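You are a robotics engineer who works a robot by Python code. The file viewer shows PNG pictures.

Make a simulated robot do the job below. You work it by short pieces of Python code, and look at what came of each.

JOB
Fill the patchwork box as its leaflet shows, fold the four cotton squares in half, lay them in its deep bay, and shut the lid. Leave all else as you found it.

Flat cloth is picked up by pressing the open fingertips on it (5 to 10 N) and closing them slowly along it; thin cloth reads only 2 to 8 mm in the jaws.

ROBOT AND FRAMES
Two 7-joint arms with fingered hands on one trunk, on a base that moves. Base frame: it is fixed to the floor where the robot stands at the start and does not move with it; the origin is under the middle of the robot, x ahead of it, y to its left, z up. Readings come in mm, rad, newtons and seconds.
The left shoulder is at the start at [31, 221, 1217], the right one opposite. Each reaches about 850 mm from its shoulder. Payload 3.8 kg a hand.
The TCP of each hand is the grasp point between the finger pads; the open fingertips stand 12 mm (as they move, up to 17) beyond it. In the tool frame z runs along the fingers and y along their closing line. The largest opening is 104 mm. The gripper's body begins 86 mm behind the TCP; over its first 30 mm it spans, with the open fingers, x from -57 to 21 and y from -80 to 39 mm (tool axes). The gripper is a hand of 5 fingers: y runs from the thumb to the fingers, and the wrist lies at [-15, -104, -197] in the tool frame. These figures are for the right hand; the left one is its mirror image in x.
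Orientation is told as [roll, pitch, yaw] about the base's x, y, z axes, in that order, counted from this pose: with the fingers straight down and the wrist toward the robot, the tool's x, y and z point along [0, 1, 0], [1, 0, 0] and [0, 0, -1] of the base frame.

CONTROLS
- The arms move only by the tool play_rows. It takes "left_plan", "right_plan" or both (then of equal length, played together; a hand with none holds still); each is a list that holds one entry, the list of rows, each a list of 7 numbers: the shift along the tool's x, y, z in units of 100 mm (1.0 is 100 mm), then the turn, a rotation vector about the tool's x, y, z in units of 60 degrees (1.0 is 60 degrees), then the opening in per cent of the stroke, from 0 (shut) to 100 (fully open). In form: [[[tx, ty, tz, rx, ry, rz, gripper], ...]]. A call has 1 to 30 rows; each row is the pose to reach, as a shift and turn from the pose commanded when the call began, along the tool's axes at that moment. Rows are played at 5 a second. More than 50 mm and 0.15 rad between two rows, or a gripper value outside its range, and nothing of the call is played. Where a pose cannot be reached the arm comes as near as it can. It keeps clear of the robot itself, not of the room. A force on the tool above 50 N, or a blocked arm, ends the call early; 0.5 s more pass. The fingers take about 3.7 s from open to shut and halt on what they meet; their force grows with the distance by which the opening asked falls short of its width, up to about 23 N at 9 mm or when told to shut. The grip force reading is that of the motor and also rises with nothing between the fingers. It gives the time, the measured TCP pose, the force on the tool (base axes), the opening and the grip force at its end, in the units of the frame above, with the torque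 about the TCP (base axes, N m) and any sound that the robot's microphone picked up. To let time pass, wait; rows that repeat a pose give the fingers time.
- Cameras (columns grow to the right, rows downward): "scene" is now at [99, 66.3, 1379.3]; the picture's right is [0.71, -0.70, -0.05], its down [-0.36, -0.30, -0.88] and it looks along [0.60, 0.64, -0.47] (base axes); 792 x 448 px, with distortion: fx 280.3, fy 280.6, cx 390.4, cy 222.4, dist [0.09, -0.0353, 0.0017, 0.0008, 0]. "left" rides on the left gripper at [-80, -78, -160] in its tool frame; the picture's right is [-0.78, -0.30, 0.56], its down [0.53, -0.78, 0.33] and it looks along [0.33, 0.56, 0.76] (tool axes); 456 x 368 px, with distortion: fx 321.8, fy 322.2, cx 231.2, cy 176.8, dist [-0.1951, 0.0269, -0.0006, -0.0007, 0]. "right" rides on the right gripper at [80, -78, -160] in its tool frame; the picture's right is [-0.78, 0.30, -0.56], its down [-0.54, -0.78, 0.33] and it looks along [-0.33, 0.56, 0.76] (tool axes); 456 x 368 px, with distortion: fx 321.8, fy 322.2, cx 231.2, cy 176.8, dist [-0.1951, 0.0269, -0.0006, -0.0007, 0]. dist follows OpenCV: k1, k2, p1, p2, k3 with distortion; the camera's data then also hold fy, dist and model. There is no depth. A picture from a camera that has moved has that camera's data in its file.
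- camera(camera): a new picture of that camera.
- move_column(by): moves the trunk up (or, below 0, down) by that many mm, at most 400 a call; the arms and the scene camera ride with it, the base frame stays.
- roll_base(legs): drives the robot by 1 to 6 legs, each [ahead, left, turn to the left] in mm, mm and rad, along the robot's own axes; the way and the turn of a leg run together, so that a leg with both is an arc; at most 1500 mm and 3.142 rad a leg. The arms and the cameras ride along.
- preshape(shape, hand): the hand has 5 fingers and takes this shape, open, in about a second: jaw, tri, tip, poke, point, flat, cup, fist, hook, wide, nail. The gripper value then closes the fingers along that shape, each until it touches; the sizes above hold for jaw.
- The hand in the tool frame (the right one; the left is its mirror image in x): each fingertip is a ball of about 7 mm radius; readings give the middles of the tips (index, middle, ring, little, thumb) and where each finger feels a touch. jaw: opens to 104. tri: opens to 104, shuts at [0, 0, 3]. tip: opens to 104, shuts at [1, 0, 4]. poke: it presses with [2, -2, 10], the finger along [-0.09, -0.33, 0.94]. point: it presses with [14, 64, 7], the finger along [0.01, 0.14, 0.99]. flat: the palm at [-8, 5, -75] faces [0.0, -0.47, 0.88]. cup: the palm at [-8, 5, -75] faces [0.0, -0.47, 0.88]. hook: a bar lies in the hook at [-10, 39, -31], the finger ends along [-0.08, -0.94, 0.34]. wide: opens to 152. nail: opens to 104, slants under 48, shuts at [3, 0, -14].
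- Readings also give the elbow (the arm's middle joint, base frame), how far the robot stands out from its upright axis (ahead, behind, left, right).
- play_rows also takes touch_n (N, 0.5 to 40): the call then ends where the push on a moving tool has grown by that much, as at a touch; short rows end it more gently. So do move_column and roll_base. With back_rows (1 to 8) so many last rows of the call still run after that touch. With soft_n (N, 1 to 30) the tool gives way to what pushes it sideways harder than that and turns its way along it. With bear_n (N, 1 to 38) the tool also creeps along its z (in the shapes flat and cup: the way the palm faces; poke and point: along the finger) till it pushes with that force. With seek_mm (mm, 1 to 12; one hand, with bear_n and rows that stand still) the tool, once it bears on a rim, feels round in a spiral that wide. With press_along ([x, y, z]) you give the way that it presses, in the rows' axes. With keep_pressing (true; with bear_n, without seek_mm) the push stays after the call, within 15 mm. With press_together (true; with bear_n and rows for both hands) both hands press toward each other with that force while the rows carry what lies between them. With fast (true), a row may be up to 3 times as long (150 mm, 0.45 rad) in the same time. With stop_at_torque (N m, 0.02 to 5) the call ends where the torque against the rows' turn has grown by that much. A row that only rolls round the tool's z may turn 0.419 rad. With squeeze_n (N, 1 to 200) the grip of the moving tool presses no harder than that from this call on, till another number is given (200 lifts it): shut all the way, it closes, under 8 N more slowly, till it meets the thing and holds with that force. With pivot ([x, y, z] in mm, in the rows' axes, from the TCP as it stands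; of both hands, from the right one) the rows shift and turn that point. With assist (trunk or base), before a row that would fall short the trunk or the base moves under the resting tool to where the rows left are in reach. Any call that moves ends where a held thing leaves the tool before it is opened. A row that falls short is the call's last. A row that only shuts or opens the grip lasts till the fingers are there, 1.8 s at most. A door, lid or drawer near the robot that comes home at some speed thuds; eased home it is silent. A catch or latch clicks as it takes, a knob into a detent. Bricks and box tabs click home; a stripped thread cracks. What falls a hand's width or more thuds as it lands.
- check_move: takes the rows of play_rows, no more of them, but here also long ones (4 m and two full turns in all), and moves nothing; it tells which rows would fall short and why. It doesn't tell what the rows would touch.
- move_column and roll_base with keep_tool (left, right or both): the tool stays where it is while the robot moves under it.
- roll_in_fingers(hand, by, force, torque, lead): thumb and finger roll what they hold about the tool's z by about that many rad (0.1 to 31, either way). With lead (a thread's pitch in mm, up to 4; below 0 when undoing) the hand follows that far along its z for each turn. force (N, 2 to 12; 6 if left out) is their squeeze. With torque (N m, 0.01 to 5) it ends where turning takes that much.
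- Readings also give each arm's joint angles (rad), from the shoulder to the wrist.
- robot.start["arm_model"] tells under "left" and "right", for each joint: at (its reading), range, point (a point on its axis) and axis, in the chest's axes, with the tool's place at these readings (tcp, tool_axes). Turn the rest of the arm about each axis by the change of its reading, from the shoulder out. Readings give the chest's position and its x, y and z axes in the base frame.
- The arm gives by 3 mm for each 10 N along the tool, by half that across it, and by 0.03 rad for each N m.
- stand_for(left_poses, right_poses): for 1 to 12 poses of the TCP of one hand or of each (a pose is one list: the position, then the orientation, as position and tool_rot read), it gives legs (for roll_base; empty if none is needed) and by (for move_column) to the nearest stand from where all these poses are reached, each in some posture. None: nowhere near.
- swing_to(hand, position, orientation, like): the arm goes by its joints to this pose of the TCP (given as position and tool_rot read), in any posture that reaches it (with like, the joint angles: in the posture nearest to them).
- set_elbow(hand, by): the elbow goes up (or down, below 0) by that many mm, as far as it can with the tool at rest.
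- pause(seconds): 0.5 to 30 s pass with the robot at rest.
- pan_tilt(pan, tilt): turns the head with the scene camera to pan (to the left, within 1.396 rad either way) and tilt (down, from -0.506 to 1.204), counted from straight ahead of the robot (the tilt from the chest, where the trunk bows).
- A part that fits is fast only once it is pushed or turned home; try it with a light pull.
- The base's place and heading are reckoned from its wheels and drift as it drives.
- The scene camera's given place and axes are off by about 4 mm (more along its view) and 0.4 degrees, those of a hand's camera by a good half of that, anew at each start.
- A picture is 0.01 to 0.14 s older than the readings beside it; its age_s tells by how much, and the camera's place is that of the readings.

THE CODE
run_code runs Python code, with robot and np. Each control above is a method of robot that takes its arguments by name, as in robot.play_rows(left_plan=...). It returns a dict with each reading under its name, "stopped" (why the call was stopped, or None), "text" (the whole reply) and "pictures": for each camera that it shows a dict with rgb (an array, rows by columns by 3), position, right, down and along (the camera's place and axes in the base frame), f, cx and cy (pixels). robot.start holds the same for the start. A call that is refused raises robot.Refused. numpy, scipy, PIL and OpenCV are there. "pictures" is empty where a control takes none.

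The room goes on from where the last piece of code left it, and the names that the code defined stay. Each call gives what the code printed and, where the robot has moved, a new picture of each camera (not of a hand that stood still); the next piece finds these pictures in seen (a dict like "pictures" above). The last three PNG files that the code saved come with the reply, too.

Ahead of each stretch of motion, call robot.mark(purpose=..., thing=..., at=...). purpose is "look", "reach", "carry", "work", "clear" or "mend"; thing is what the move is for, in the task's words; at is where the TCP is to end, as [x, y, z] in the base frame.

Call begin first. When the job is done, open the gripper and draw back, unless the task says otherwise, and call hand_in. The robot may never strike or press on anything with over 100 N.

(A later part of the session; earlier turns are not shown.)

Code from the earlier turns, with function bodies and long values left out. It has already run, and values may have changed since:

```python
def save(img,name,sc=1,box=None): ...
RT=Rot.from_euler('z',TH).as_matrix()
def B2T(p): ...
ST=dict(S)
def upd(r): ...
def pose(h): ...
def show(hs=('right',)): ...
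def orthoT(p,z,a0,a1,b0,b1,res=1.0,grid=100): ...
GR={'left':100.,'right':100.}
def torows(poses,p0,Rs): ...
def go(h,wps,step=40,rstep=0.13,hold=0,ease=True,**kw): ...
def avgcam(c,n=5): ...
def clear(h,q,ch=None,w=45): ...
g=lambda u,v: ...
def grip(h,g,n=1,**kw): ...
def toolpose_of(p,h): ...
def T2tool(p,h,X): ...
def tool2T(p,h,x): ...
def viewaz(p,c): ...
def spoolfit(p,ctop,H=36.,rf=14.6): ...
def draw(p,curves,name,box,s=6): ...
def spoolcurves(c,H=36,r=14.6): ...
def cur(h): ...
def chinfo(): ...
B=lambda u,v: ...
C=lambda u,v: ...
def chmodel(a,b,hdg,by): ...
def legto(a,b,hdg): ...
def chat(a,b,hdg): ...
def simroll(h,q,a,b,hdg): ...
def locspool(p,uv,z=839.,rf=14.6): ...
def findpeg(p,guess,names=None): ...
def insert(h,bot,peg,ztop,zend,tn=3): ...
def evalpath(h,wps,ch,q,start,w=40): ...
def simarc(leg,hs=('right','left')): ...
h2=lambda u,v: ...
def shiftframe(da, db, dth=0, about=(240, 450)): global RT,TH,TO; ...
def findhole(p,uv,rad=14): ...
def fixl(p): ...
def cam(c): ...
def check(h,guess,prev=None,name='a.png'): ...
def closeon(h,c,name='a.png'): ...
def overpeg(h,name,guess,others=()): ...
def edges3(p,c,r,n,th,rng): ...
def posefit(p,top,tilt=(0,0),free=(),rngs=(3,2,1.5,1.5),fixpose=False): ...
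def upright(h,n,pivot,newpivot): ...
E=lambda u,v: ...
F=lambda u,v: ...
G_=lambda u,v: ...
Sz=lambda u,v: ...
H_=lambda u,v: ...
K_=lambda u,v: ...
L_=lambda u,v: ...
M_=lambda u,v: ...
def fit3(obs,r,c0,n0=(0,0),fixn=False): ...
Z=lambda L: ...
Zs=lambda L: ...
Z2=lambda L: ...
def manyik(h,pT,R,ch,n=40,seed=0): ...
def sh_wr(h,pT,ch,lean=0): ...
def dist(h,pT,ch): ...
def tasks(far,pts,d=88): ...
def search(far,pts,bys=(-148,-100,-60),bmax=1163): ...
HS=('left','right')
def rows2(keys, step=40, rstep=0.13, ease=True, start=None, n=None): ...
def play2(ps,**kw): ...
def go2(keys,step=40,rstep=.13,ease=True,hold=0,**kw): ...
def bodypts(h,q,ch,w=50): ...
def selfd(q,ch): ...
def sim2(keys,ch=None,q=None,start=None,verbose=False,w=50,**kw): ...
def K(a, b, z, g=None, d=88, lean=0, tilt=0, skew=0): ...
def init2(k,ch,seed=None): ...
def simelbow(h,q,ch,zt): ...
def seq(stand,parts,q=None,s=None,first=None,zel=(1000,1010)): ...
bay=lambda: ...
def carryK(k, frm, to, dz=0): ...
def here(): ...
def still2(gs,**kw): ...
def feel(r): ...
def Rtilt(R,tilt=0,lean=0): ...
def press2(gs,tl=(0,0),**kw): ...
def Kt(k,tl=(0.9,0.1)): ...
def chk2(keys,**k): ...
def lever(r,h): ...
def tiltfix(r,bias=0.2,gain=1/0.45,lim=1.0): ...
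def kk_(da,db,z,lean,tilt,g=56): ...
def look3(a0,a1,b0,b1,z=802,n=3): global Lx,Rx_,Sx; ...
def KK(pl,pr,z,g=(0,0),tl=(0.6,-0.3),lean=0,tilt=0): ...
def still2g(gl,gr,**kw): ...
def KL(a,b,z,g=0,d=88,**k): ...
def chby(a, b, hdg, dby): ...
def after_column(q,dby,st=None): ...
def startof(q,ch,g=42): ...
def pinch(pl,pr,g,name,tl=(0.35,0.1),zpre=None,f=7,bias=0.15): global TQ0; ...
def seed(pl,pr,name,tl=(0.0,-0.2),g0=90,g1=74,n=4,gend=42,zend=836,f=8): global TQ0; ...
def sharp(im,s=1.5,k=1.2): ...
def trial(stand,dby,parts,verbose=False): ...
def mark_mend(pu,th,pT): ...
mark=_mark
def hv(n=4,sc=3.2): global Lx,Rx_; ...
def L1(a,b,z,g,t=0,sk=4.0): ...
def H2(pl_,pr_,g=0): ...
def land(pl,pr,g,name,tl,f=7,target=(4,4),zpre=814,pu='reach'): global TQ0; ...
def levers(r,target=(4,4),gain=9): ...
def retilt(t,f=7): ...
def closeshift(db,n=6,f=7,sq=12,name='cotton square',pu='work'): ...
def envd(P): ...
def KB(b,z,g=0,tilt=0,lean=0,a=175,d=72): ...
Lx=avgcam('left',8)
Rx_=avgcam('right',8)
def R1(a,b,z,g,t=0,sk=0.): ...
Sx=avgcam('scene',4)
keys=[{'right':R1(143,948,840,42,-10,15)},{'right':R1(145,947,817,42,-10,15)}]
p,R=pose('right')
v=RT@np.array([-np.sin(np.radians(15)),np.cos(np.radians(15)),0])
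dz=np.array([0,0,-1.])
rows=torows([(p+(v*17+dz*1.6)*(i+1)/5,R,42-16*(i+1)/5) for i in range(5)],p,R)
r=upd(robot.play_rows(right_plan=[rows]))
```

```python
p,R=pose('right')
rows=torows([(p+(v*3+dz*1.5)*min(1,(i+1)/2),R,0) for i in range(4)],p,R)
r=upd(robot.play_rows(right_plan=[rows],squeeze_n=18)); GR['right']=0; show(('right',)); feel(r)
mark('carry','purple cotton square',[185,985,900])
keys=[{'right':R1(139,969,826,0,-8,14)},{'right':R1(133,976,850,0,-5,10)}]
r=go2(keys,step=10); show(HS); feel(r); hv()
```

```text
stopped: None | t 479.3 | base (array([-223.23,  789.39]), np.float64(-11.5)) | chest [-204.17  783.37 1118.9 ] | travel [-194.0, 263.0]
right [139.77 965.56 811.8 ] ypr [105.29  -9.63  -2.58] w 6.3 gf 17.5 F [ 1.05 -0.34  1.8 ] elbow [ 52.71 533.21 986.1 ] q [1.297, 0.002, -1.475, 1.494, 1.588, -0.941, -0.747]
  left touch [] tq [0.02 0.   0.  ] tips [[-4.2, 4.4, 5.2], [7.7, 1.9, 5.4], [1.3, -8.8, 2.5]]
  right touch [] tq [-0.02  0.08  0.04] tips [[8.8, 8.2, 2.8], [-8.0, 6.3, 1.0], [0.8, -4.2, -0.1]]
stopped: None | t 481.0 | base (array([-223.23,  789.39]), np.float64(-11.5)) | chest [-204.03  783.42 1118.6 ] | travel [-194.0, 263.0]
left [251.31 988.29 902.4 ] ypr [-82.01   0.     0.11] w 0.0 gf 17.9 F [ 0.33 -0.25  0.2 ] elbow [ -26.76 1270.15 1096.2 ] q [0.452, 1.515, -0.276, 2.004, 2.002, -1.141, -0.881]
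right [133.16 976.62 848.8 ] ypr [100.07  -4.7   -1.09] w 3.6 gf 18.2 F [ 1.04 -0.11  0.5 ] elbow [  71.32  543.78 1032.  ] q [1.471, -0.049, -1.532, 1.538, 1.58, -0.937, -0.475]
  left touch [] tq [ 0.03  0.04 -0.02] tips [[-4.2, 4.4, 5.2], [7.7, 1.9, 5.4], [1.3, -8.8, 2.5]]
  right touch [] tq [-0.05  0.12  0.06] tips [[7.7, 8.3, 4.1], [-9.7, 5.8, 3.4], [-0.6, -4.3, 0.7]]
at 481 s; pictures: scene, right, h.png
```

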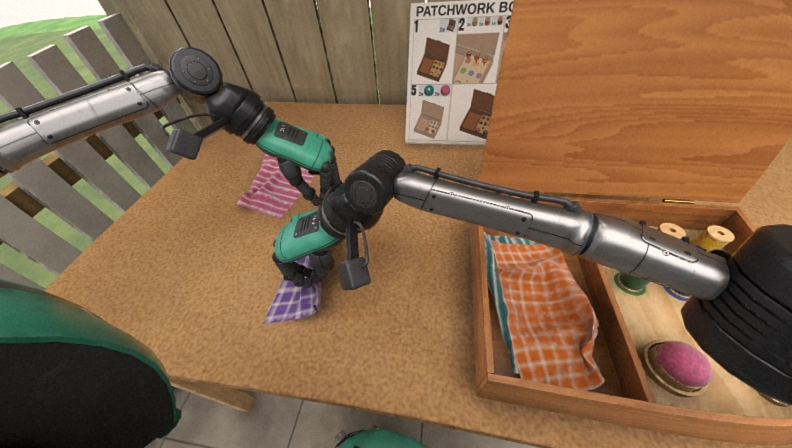

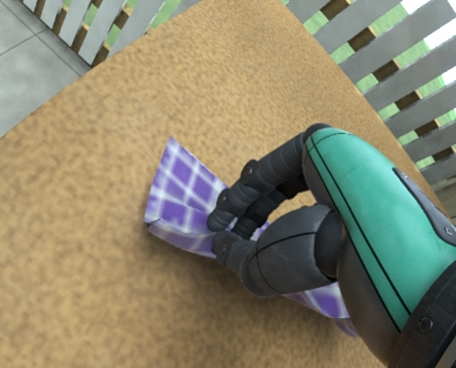

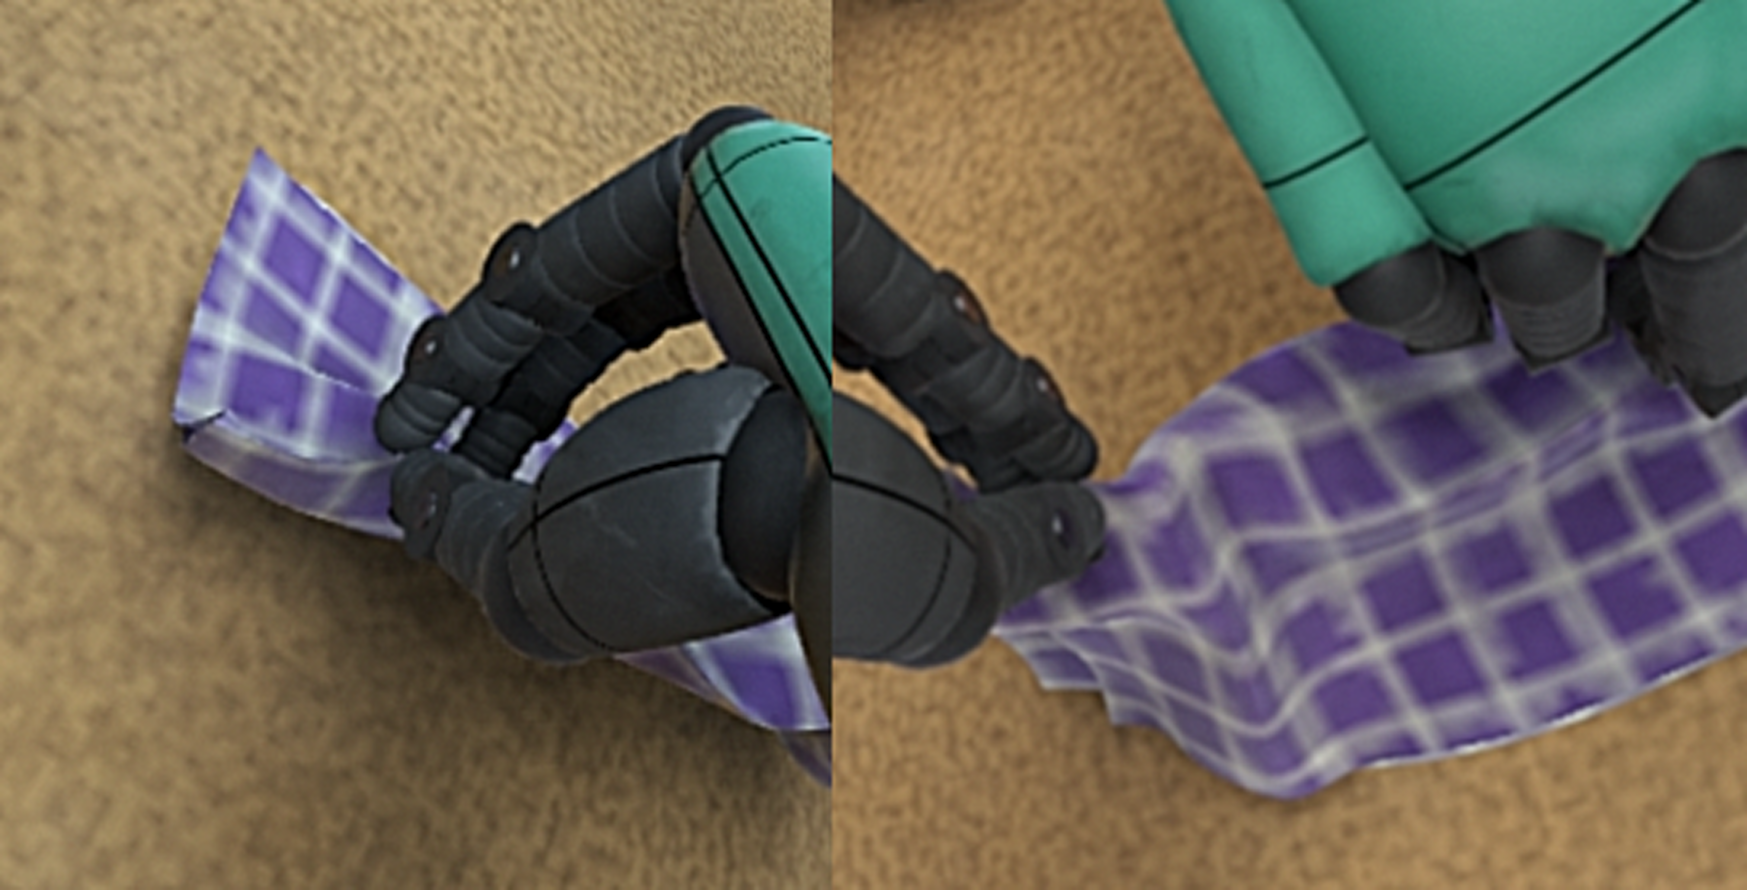

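```python
def KP(b,z,g=0,tilt=0,a=180): return KB(b,z,g,tilt,a=a,d=68)
keys=[KK((251,985),(118,978),(915,895),0,(0,-2)),KP(960,950),KP(860,985),KP(775,975),KP(705,950,tilt=4),KP(660,915,tilt=9)]
q,s=sim2(keys,w=5,step=22)
rest=[KP(630,886,tilt=14),KP(604,859,tilt=19),KP(589,849,tilt=20)]
q,s=sim2(rest,None,q,s,w=5,step=16)
mark('carry','purple cotton square',[180,589,849])
r=go2(keys[:3],step=22); show(HS); feel(r); hv()
Sx=avgcam('scene',3); save(sharp(Sx['rgb']),'s.png',4,(280,160,640,430))
```

```text
left {'e': 0, 'arm': (51, 'lid'), 'hand': (36, 'lid', 14), 'q4': [1.81, 1.99], 'q6': 1.57, 'dq': 0.09, 'el': [123.0, 1062.0, 963.0]} [1.09, 0.49, -0.83, 1.81, 1.34, -1.27, -0.37]
   right {'e': 0, 'arm': (87, 'box'), 'hand': (38, 'box', 4), 'q4': [1.57, 2.18], 'q6': 1.3, 'dq': 0.14, 'el': [-51.0, 316.0, 1075.0]} [1.54, 0.87, -1.3, 2.18, 1.75, -1.3, -0.5]
   self [57 82 24] rows 21
   left {'e': 0, 'arm': (31, 'lid'), 'hand': (16, 'tray', 3), 'q4': [1.65, 1.8], 'q6': 1.25, 'dq': 0.05, 'el': [99.0, 1029.0, 920.0]} [0.94, 0.36, -0.87, 1.65, 1.28, -0.99, -0.55]
   right {'e': 0, 'arm': (105, 'tray'), 'hand': (21, 'tray', 2), 'q4': [2.18, 2.19], 'q6': 1.35, 'dq': 0.03, 'el': [-78.0, 301.0, 1067.0]} [1.49, 0.97, -1.42, 2.18, 1.58, -1.35, -0.6]
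   self [ 65  66 118] rows 8
stopped: None | t 483.8 | base (array([-223.23,  789.39]), np.float64(-11.5)) | chest [-204.03  783.42 1118.7 ] | travel [-194.0, 263.0]
left [247.61 860.04 985.1 ] ypr [-89.92   0.29   0.23] w 0.0 gf 18.1 F [-0.01  0.22  0.3 ] elbow [  81.15 1181.43 1015.1 ] q [1.066, 0.941, -0.524, 1.986, 1.696, -1.571, -0.49]
right [111.51 858.82 984.7 ] ypr [89.99 -0.17  0.4 ] w 3.6 gf 17.5 F [ 0.91 -0.17  0.  ] elbow [  57.54  439.91 1112.  ] q [1.73, 0.309, -1.347, 1.955, 1.724, -1.138, -0.136]
  left touch [] tq [-0.01  0.01  0.02] tips [[-4.2, 4.4, 5.2], [7.7, 1.9, 5.4], [1.3, -8.8, 2.5]]
  right touch [] tq [0.   0.11 0.03] tips [[7.7, 8.3, 4.1], [-9.7, 5.8, 3.4], [-0.6, -4.3, 0.7]]
at 485 s; pictures: scene, right, left, h.png, s.png
```

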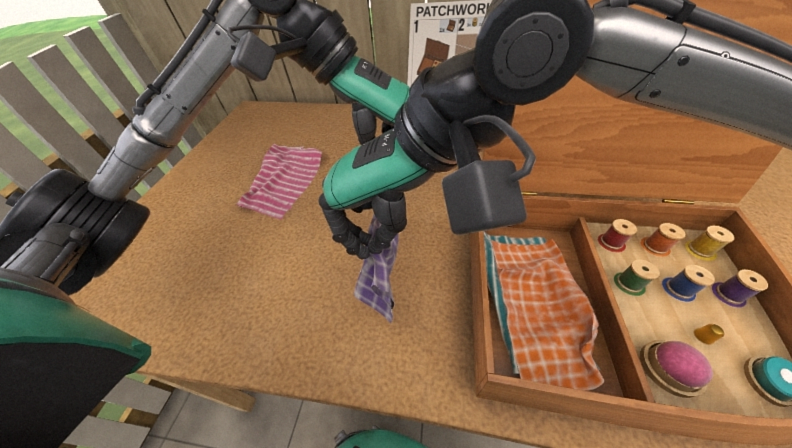

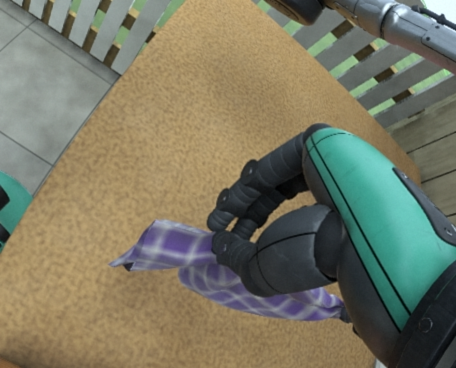

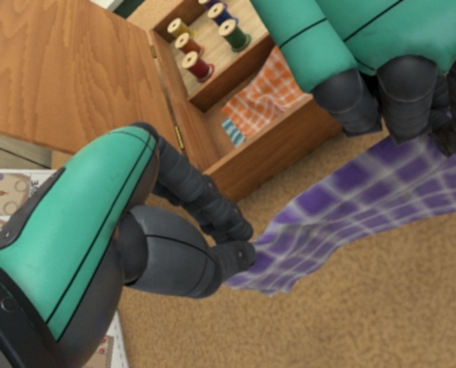

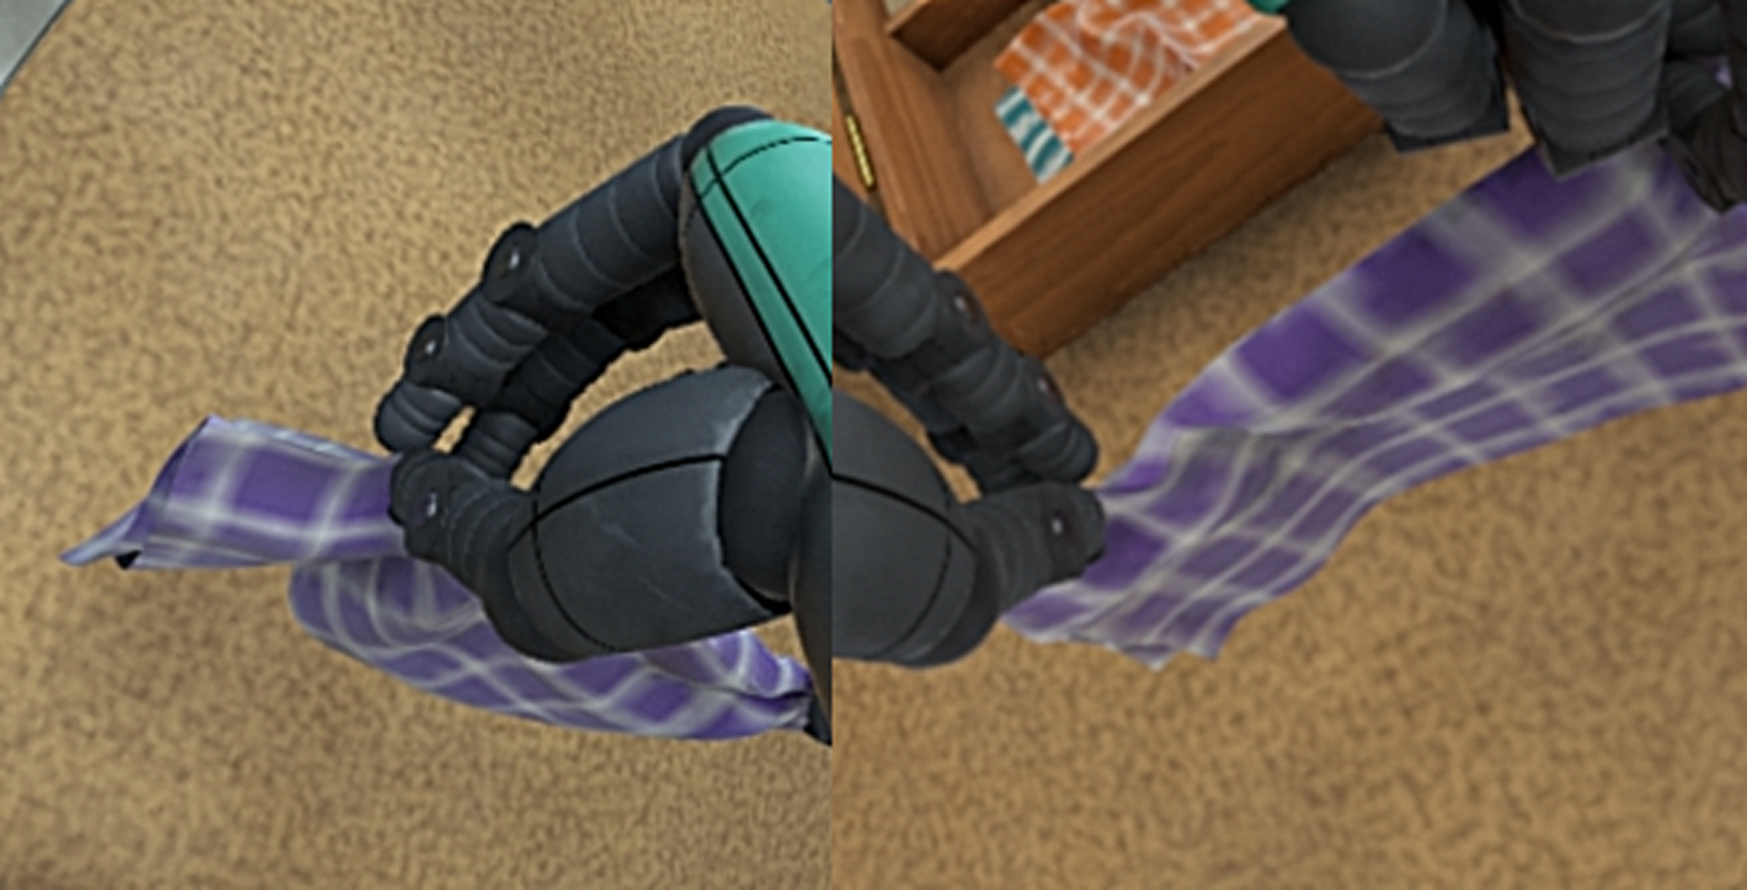

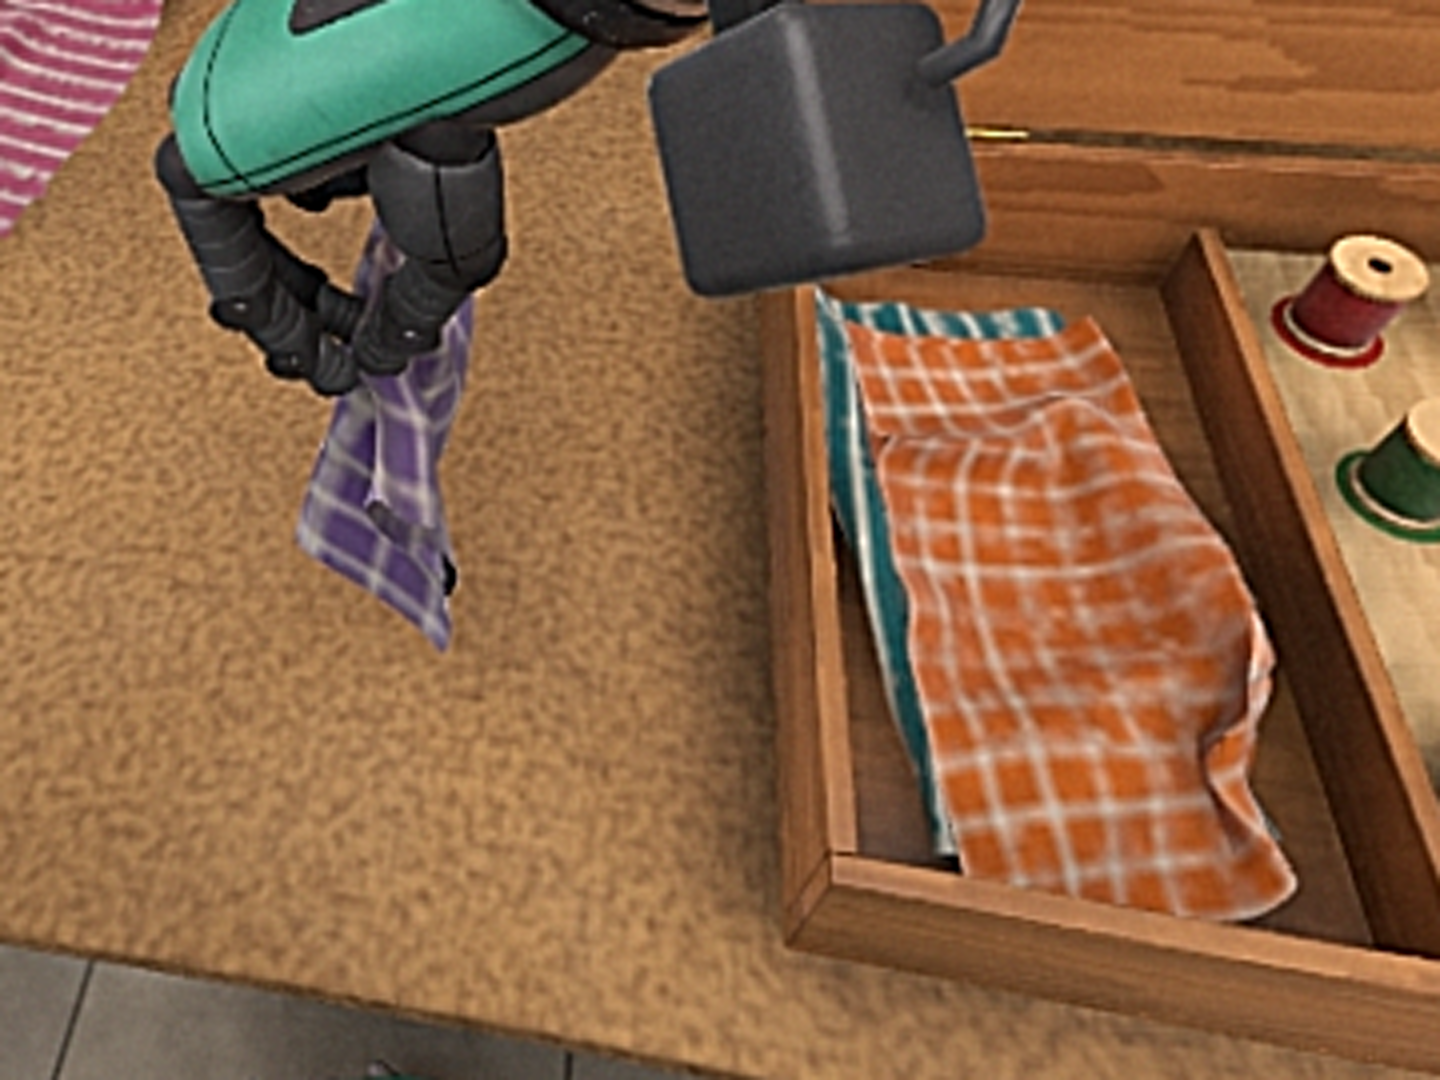

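```python
r=go2(keys[3:]+rest,step=18); show(HS); feel(r); hv()
Sx=avgcam('scene',3); save(sharp(Sx['rgb']),'s.png',4,(400,160,720,430))
```

```text
stopped: None | t 489.1 | base (array([-223.23,  789.39]), np.float64(-11.5)) | chest [-204.03  783.42 1119.2 ] | travel [-194.0, 263.0]
left [246.98 587.52 849.3 ] ypr [-90.04 -19.88  -0.11] w 0.0 gf 18.4 F [1.48 0.67 0.7 ] elbow [  98.74 1028.61  921.1 ] q [0.939, 0.356, -0.874, 1.651, 1.279, -0.99, -0.541]
right [113.38 589.37 849.5 ] ypr [89.99 20.   -0.4 ] w 3.6 gf 17.9 F [1.25 0.12 0.7 ] elbow [ -78.41  301.09 1069.9 ] q [1.503, 0.976, -1.44, 2.182, 1.574, -1.339, -0.604]
  left touch [] tq [ 0.01  0.15 -0.14] tips [[-4.2, 4.4, 5.2], [7.7, 1.9, 5.4], [1.3, -8.8, 2.5]]
  right touch [] tq [-0.03  0.18  0.01] tips [[7.7, 8.3, 4.1], [-9.7, 5.8, 3.4], [0.4, -3.2, 1.1]]
at 489 s; pictures: scene, right, left, h.png, s.png
```

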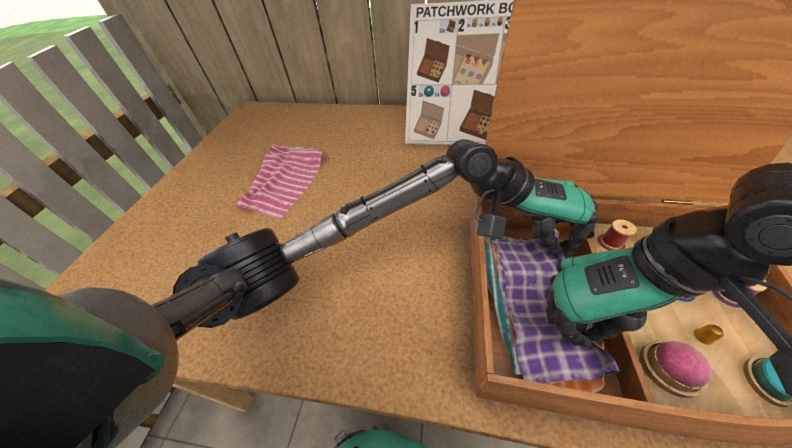

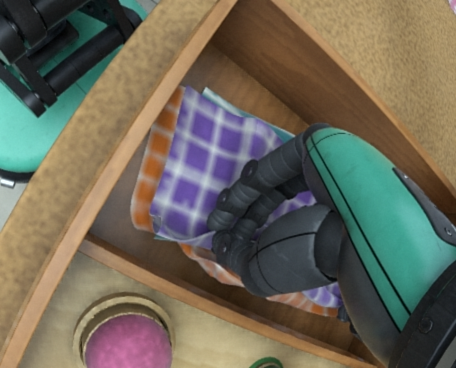

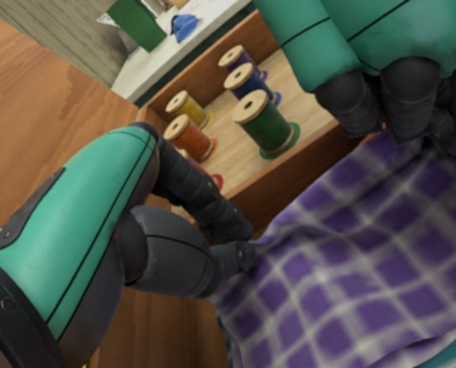

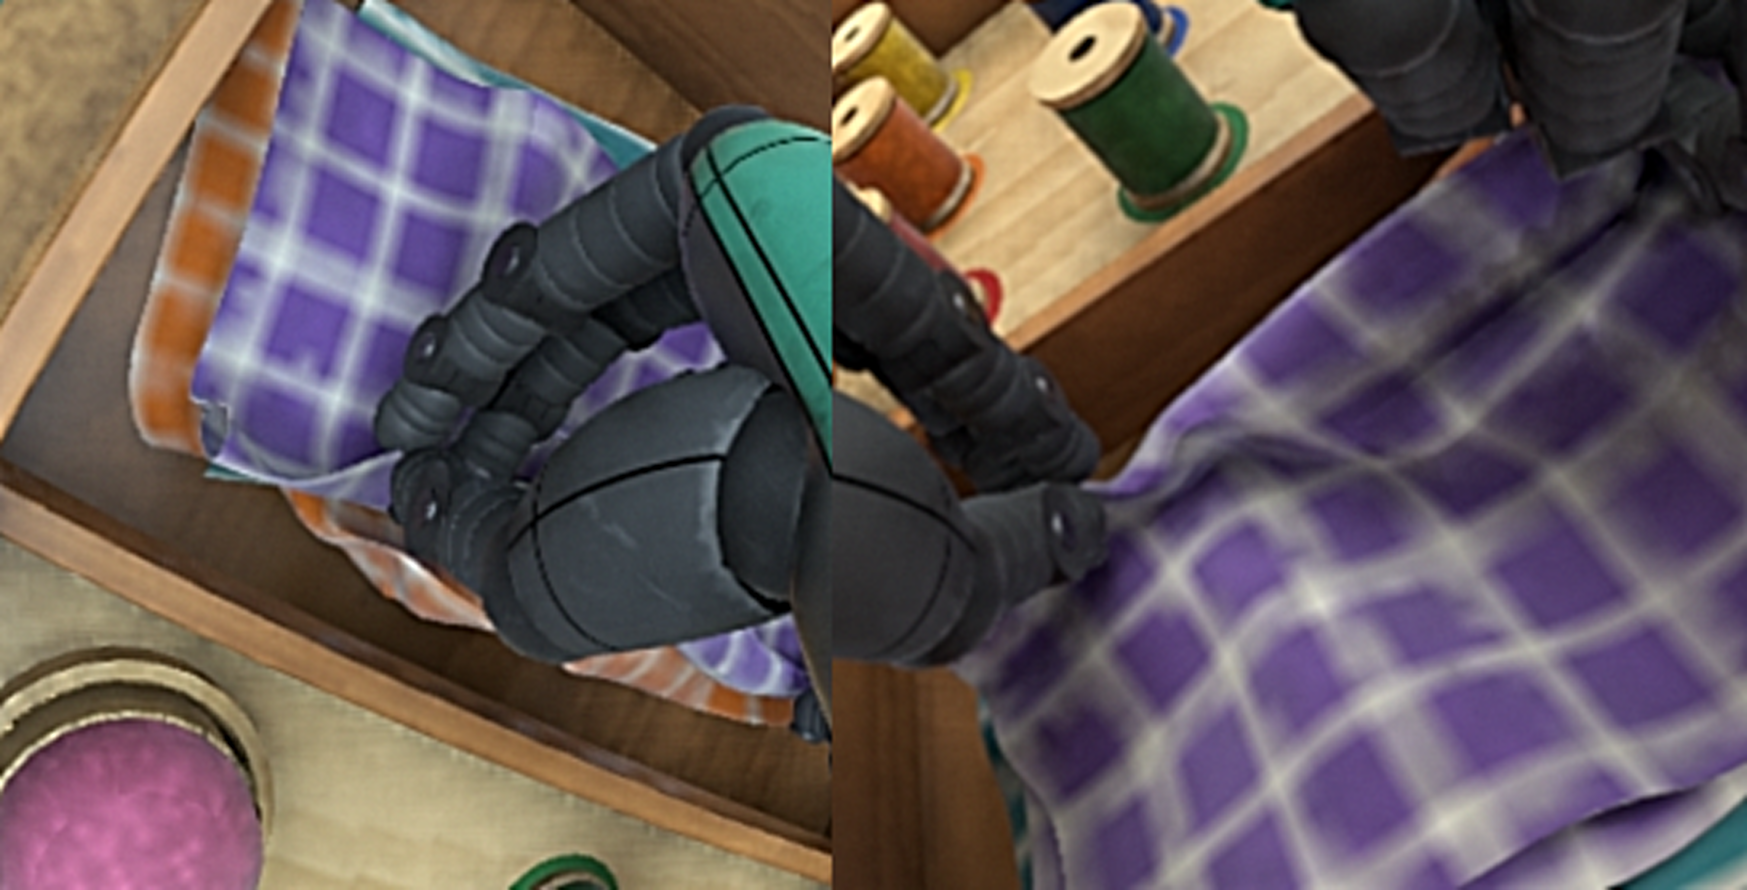

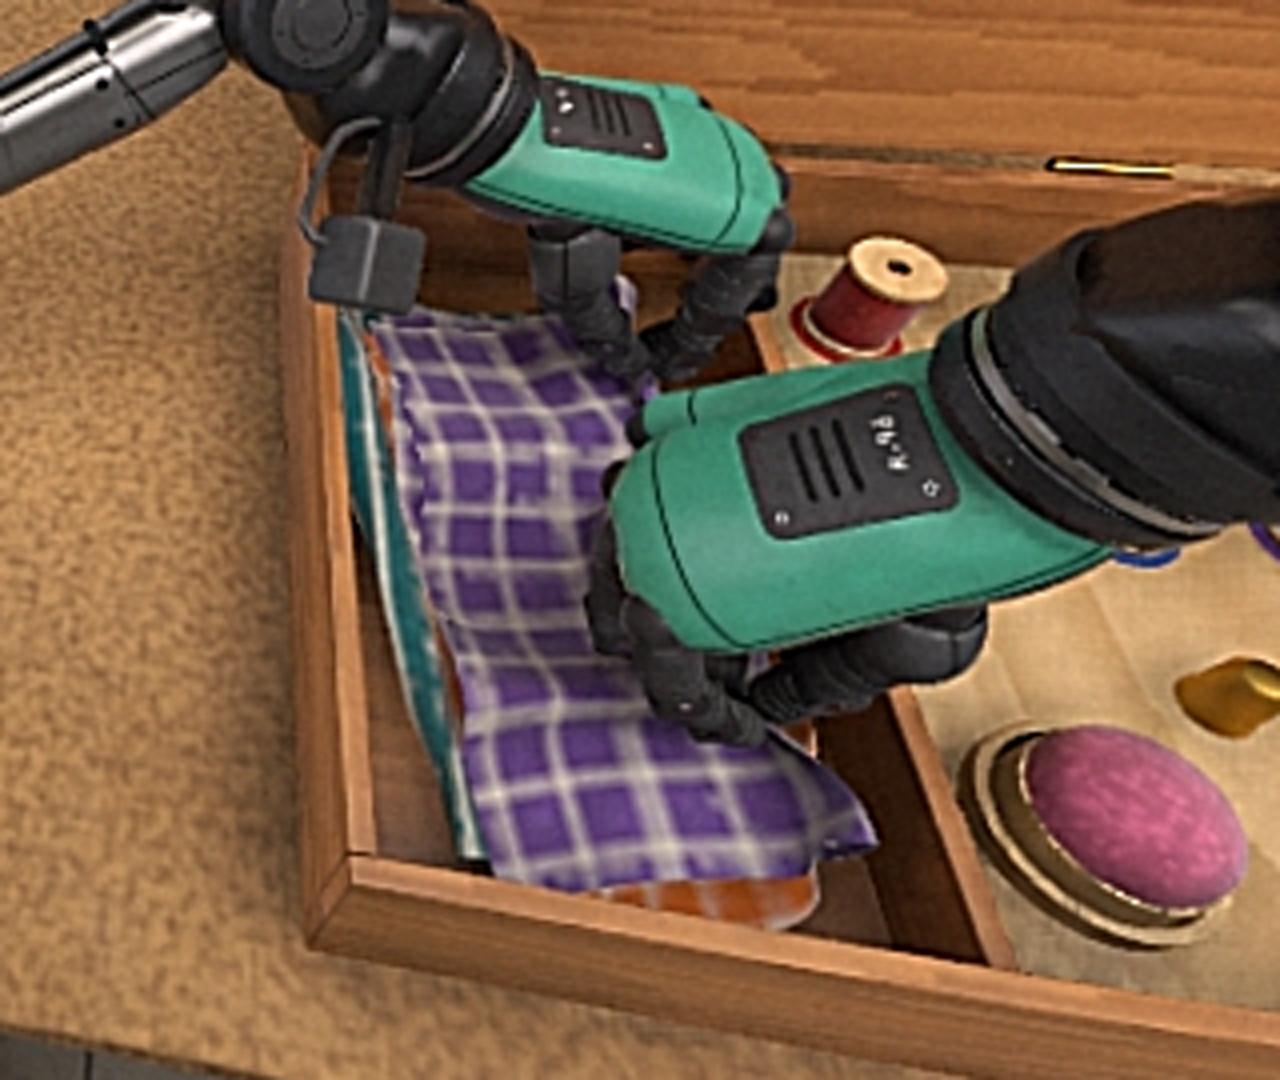

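```python
mark('clear','purple cotton square',[190,850,935])
r=still2([16])
keys=[KP(593,868,17,tilt=18),KB(625,920,26,tilt=9,a=177),KB(720,955,29,tilt=2,a=178,d=76),KB(850,940,30,a=190,d=80)]
q,s=sim2(keys,w=24,step=34)
r=go2(keys,step=34); show(HS)
Sx=avgcam('scene',8); Lx=avgcam('left',4)
save(np.hstack([sharp(orthoT(Sx,804,270,590,1060,1290,0.4,20),4),sharp(orthoT(Sx,825,20,340,540,730,0.4,20),3),sharp(orthoT(Lx,825,20,340,540,730,0.4,20),3)]),'o.png')
save(sharp(Sx['rgb']),'s.png',4,(440,160,760,430))
```

```text
left {'e': 0, 'arm': (35, 'lid'), 'hand': (21, 'tray', 1), 'q4': [1.67, 1.91], 'q6': 1.5, 'dq': 0.11, 'el': [81.0, 1173.0, 1000.0]} [1.01, 0.9, -0.59, 1.91, 1.62, -1.5, -0.58]
   right {'e': 0, 'arm': (121, 'tray'), 'hand': (22, 'tray', 2), 'q4': [2.0, 2.21], 'q6': 1.35, 'dq': 0.1, 'el': [51.0, 429.0, 1084.0]} [1.63, 0.35, -1.4, 2.0, 1.62, -1.1, -0.16]
   self [65 67 68] rows 11
stopped: None | t 492.8 | base (array([-223.23,  789.39]), np.float64(-11.5)) | chest [-204.06  783.1  1118.7 ] | travel [-194.0, 263.0]
left [270.33 850.61 939.4 ] ypr [-89.86  -0.52  -0.11] w 30.8 gf 0.0 F [0.26 0.11 0.4 ] elbow [  79.86 1175.57 1001.1 ] q [1.012, 0.913, -0.585, 1.908, 1.634, -1.487, -0.585]
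right [110.77 849.9  940.1 ] ypr [89.76  0.23  0.4 ] w 30.0 gf 0.1 F [0.71 0.13 0.5 ] elbow [  51.54  430.39 1085.9 ] q [1.646, 0.347, -1.401, 1.997, 1.632, -1.098, -0.152]
at 493 s; pictures: scene, right, left, o.png, s.png
```

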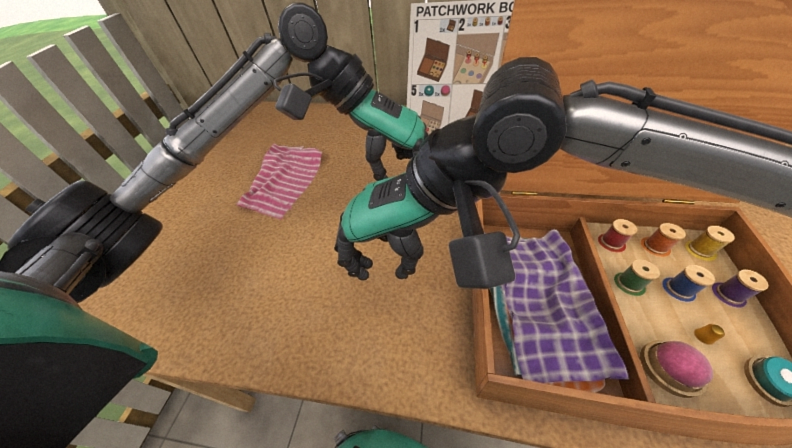

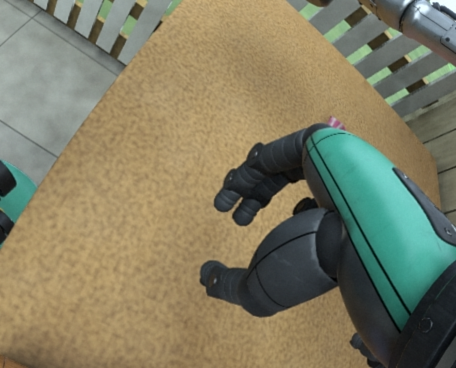

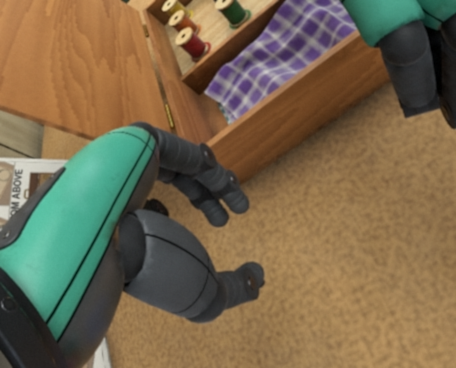

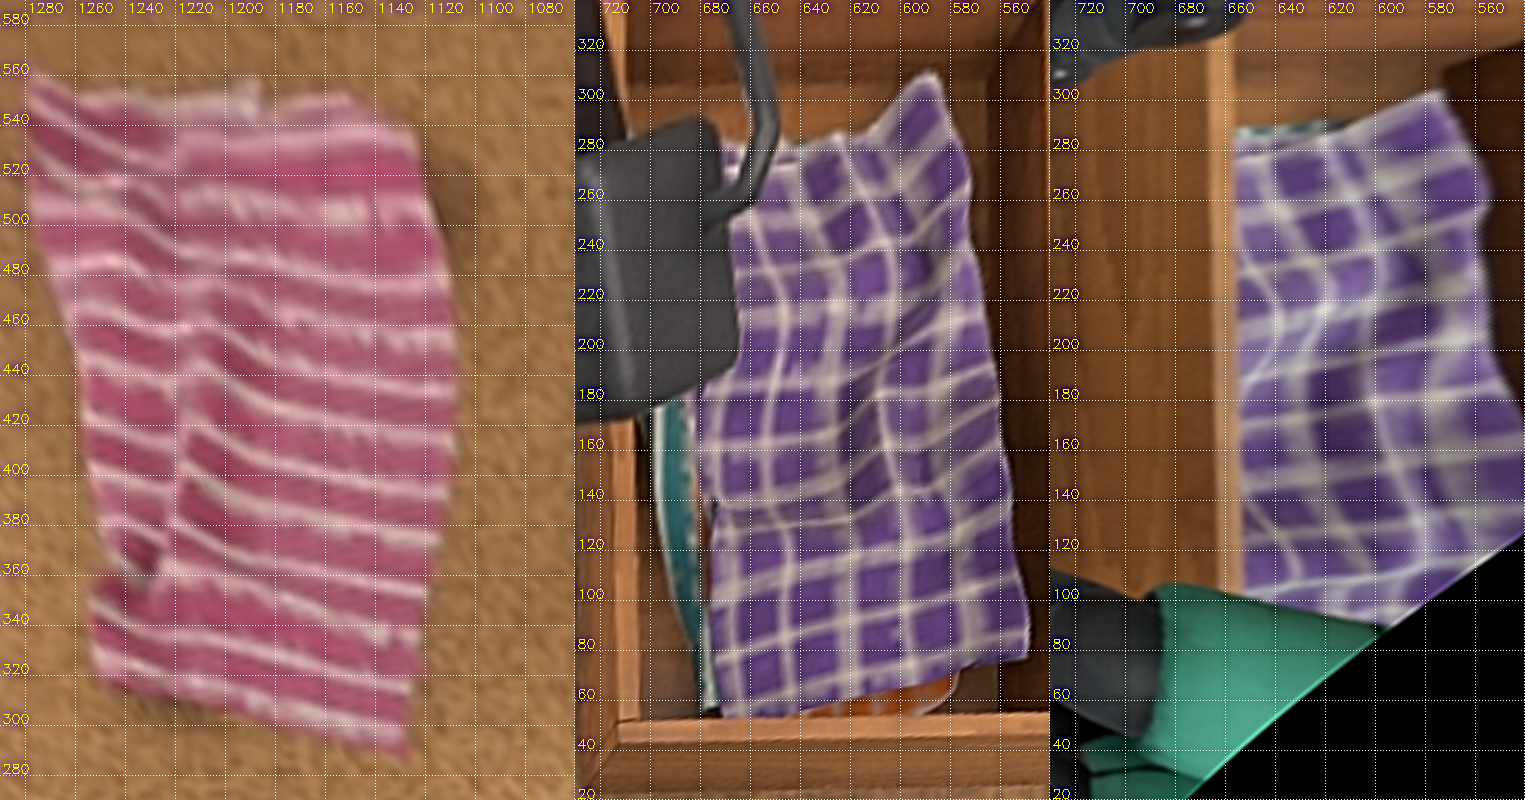

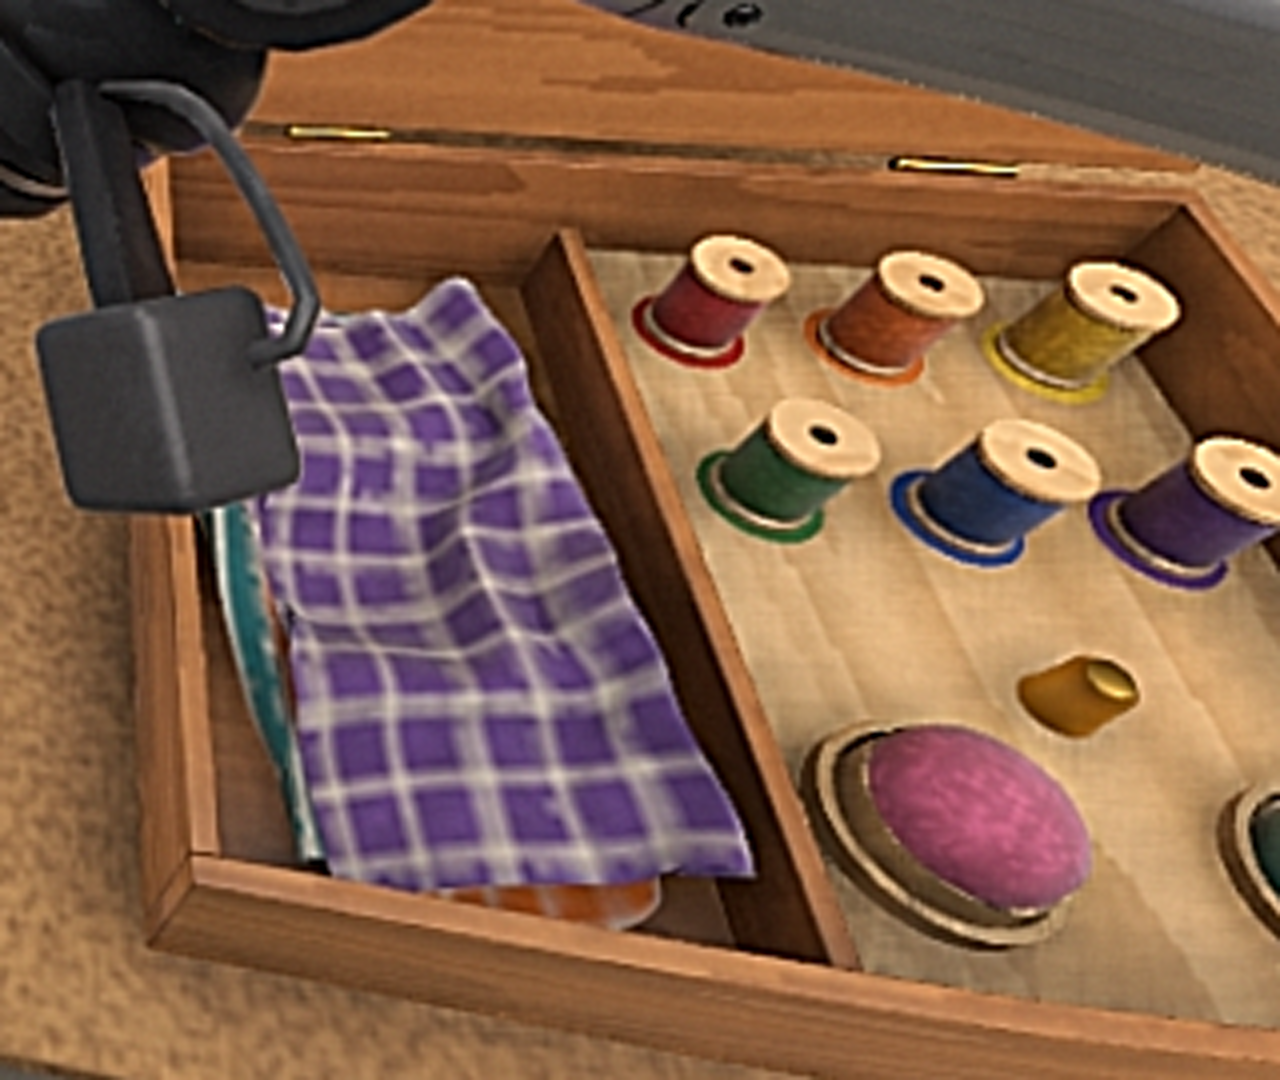

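```python
pl,pr=(505,1250),(358,1228)
parts=[('reach',[KK((420,1230),(265,1225),900,(70,30),(0,0)),KK(pl,pr,850,(95,30),(0,0)),KK(pl,pr,811,(95,30),(0,0))]),
('close',[KK((500,1265),(358,1222),811,0,(0,0))]),
('lift',[KK((495,1225),(355,1190),870,0,(0,0)),KK((470,1180),(328,1165),935,0,(0,0)),KB(1130,985,a=190,d=70)])]
def trial2(stand,dby,parts):
    q={h:np.array(ST[h+'_joint angles']) for h in HS}
    if dby: q=after_column(q,dby)
    ch=chby(*stand,dby); s=startof(q,ch,30); print('== stand',stand,dby,'start',[B2T(s[h][0]).round().tolist() for h in HS],[clear(h,q[h],ch,30) for h in HS])
    for nm,keys in parts:
        print(nm); q,s=sim2(keys,ch,q,s,step=25)
    return q,s
for stand,dby in [((-190,1160,-18),0),((-190,1130,-12),0),((-190,1100,-12),0),((-190,1160,-18),-45)]:
    trial2(stand,dby,parts)
```

```text
== stand (-190, 1160, -18) 0 start [[307.0, 1165.0, 940.0], [147.0, 1183.0, 941.0]] [((133, 'table'), (129, 'table', 1)), ((135, 'box'), (130, 'table', 1))]
reach
   left {'e': 0, 'arm': (122, 'table'), 'hand': (999,), 'q4': [0.95, 1.88], 'q6': 1.49, 'dq': 0.12, 'el': [187.0, 1444.0, 995.0]} [1.15, 0.68, -0.66, 0.95, 1.48, -1.36, -1.11]
   right {'e': 11, 'arm': (124, 'table'), 'hand': (999,), 'q4': [0.49, 1.94], 'q6': 1.31, 'dq': 0.31, 'el': [81.0, 976.0, 1058.0]} [1.55, -0.37, -1.57, 0.49, 2.04, -1.2, -1.33]
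   self [ 72 102 -12] rows 13
close
   left {'e': 0, 'arm': (116, 'table'), 'hand': (999,), 'q4': [1.03, 1.1], 'q6': 1.32, 'dq': 0.09, 'el': [172.0, 1471.0, 988.0]} [1.06, 0.77, -0.63, 1.1, 1.47, -1.28, -0.94]
   right {'e': 19, 'arm': (125, 'table'), 'hand': (999,), 'q4': [0.47, 0.48], 'q6': 1.28, 'dq': 0.07, 'el': [81.0, 976.0, 1059.0]} [1.55, -0.37, -1.57, 0.47, 2.06, -1.28, -1.47]
   self [ 76 107 -12] rows 2
lift
   left {'e': 0, 'arm': (119, 'table'), 'hand': (999,), 'q4': [1.12, 2.08], 'q6': 1.55, 'dq': 0.1, 'el': [169.0, 1493.0, 1008.0]} [1.1, 0.86, -0.59, 2.08, 1.56, -1.52, -0.24]
   right {'e': 16, 'arm': (136, 'table'), 'hand': (999,), 'q4': [0.41, 2.11], 'q6': 1.38, 'dq': 0.2, 'el': [-1.0, 726.0, 1171.0]} [1.98, 0.56, -1.56, 2.11, 2.05, -0.98, -0.41]
   self [ 64 102 -12] rows 17
== stand (-190, 1130, -12) 0 start [[304.0, 1187.0, 940.0], [143.0, 1188.0, 941.0]] [((133, 'table'), (129, 'table', 1)), ((134, 'box'), (130, 'table', 1))]
reach
   left {'e': 0, 'arm': (122, 'table'), 'hand': (999,), 'q4': [0.74, 1.86], 'q6': 1.53, 'dq': 0.15, 'el': [179.0, 1407.0, 1010.0]} [1.27, 0.53, -0.71, 0.74, 1.47, -1.39, -1.24]
   right {'e': 1, 'arm': (122, 'table'), 'hand': (999,), 'q4': [0.41, 1.94], 'q6': 1.27, 'dq': 0.23, 'el': [99.0, 975.0, 1059.0]} [1.55, -0.37, -1.57, 0.41, 2.05, -1.2, -1.31]
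   self [ 70  88 -12] rows 13
close
   left {'e': 0, 'arm': (122, 'table'), 'hand': (999,), 'q4': [0.85, 0.94], 'q6': 1.36, 'dq': 0.1, 'el': [162.0, 1438.0, 996.0]} [1.17, 0.63, -0.69, 0.94, 1.45, -1.32, -1.04]
   right {'e': 9, 'arm': (123, 'table'), 'hand': (999,), 'q4': [0.39, 0.4], 'q6': 1.28, 'dq': 0.07, 'el': [99.0, 975.0, 1060.0]} [1.56, -0.37, -1.57, 0.39, 2.08, -1.28, -1.45]
   self [ 72  93 -12] rows 2
lift
   left {'e': 0, 'arm': (127, 'table'), 'hand': (999,), 'q4': [0.95, 2.03], 'q6': 1.57, 'dq': 0.11, 'el': [144.0, 1479.0, 1005.0]} [1.14, 0.78, -0.63, 2.03, 1.58, -1.55, -0.32]
   right {'e': 5, 'arm': (134, 'table'), 'hand': (999,), 'q4': [0.37, 2.16], 'q6': 1.33, 'dq': 0.19, 'el': [37.0, 711.0, 1173.0]} [1.99, 0.59, -1.56, 2.16, 1.97, -0.95, -0.27]
   self [ 64  91 -12] rows 17
== stand (-190, 1100, -12) 0 start [[304.0, 1157.0, 940.0], [143.0, 1158.0, 941.0]] [((129, 'table'), (129, 'table', 1)), ((130, 'box'), (130, 'table', 1))]
reach
   left {'e': 0, 'arm': (122, 'table'), 'hand': (999,), 'q4': [0.72, 1.87], 'q6': 1.55, 'dq': 0.16, 'el': [177.0, 1388.0, 1012.0]} [1.27, 0.57, -0.7, 0.72, 1.48, -1.42, -1.29]
   right {'e': 11, 'arm': (124, 'table'), 'hand': (999,), 'q4': [0.49, 1.94], 'q6': 1.24, 'dq': 0.29, 'el': [99.0, 945.0, 1058.0]} [1.55, -0.37, -1.57, 0.49, 2.02, -1.14, -1.24]
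   self [ 71  92 -12] rows 13
close
   left {'e': 0, 'arm': (122, 'table'), 'hand': (999,), 'q4': [0.82, 0.91], 'q6': 1.38, 'dq': 0.1, 'el': [159.0, 1418.0, 998.0]} [1.17, 0.67, -0.67, 0.91, 1.47, -1.34, -1.1]
   right {'e': 18, 'arm': (124, 'table'), 'hand': (999,), 'q4': [0.46, 0.47], 'q6': 1.22, 'dq': 0.08, 'el': [99.0, 945.0, 1059.0]} [1.55, -0.37, -1.57, 0.46, 2.06, -1.22, -1.39]
   self [ 76  97 -12] rows 2
lift
   left {'e': 0, 'arm': (129, 'table'), 'hand': (999,), 'q4': [0.93, 2.05], 'q6': 1.59, 'dq': 0.11, 'el': [129.0, 1473.0, 1008.0]} [1.09, 0.87, -0.57, 2.05, 1.64, -1.55, -0.37]
   right {'e': 15, 'arm': (135, 'table'), 'hand': (999,), 'q4': [0.41, 2.11], 'q6': 1.32, 'dq': 0.17, 'el': [52.0, 707.0, 1188.0]} [2.04, 0.48, -1.6, 2.11, 1.97, -0.89, -0.22]
   self [ 64  96 -12] rows 17
== stand (-190, 1160, -18) -45 start [[307.0, 1165.0, 893.0], [147.0, 1183.0, 894.0]] [((84, 'table'), (82, 'table', 1)), ((84, 'box'), (82, 'table', 1))]
reach
   left {'e': 0, 'arm': (82, 'table'), 'hand': (999,), 'q4': [1.12, 1.94], 'q6': 1.57, 'dq': 0.1, 'el': [197.0, 1460.0, 954.0]} [1.2, 0.75, -0.62, 1.12, 1.49, -1.44, -1.0]
   right {'e': 1, 'arm': (86, 'box'), 'hand': (999,), 'q4': [0.53, 1.99], 'q6': 1.35, 'dq': 0.21, 'el': [99.0, 970.0, 1033.0]} [1.7, -0.37, -1.57, 0.53, 2.09, -1.25, -1.25]
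   self [ 70 110 -13] rows 13
close
   left {'e': 0, 'arm': (78, 'table'), 'hand': (999,), 'q4': [1.19, 1.25], 'q6': 1.4, 'dq': 0.08, 'el': [181.0, 1485.0, 949.0]} [1.12, 0.84, -0.59, 1.25, 1.48, -1.36, -0.83]
   right {'e': 9, 'arm': (123, 'table'), 'hand': (999,), 'q4': [0.51, 0.52], 'q6': 1.33, 'dq': 0.07, 'el': [99.0, 970.0, 1034.0]} [1.7, -0.37, -1.57, 0.51, 2.12, -1.33, -1.39]
   self [ 72 114 -13] rows 2
lift
   left {'e': 0, 'arm': (81, 'table'), 'hand': (999,), 'q4': [1.25, 2.09], 'q6': 1.64, 'dq': 0.09, 'el': [196.0, 1477.0, 974.0]} [1.26, 0.82, -0.54, 2.09, 1.63, -1.63, -0.15]
   right {'e': 5, 'arm': (134, 'table'), 'hand': (999,), 'q4': [0.47, 2.1], 'q6': 1.4, 'dq': 0.14, 'el': [9.0, 724.0, 1143.0]} [2.11, 0.55, -1.47, 2.1, 2.14, -1.05, -0.36]
   self [ 64 104 -14] rows 17
at 493 s; pictures: none, as the robot has not moved
```

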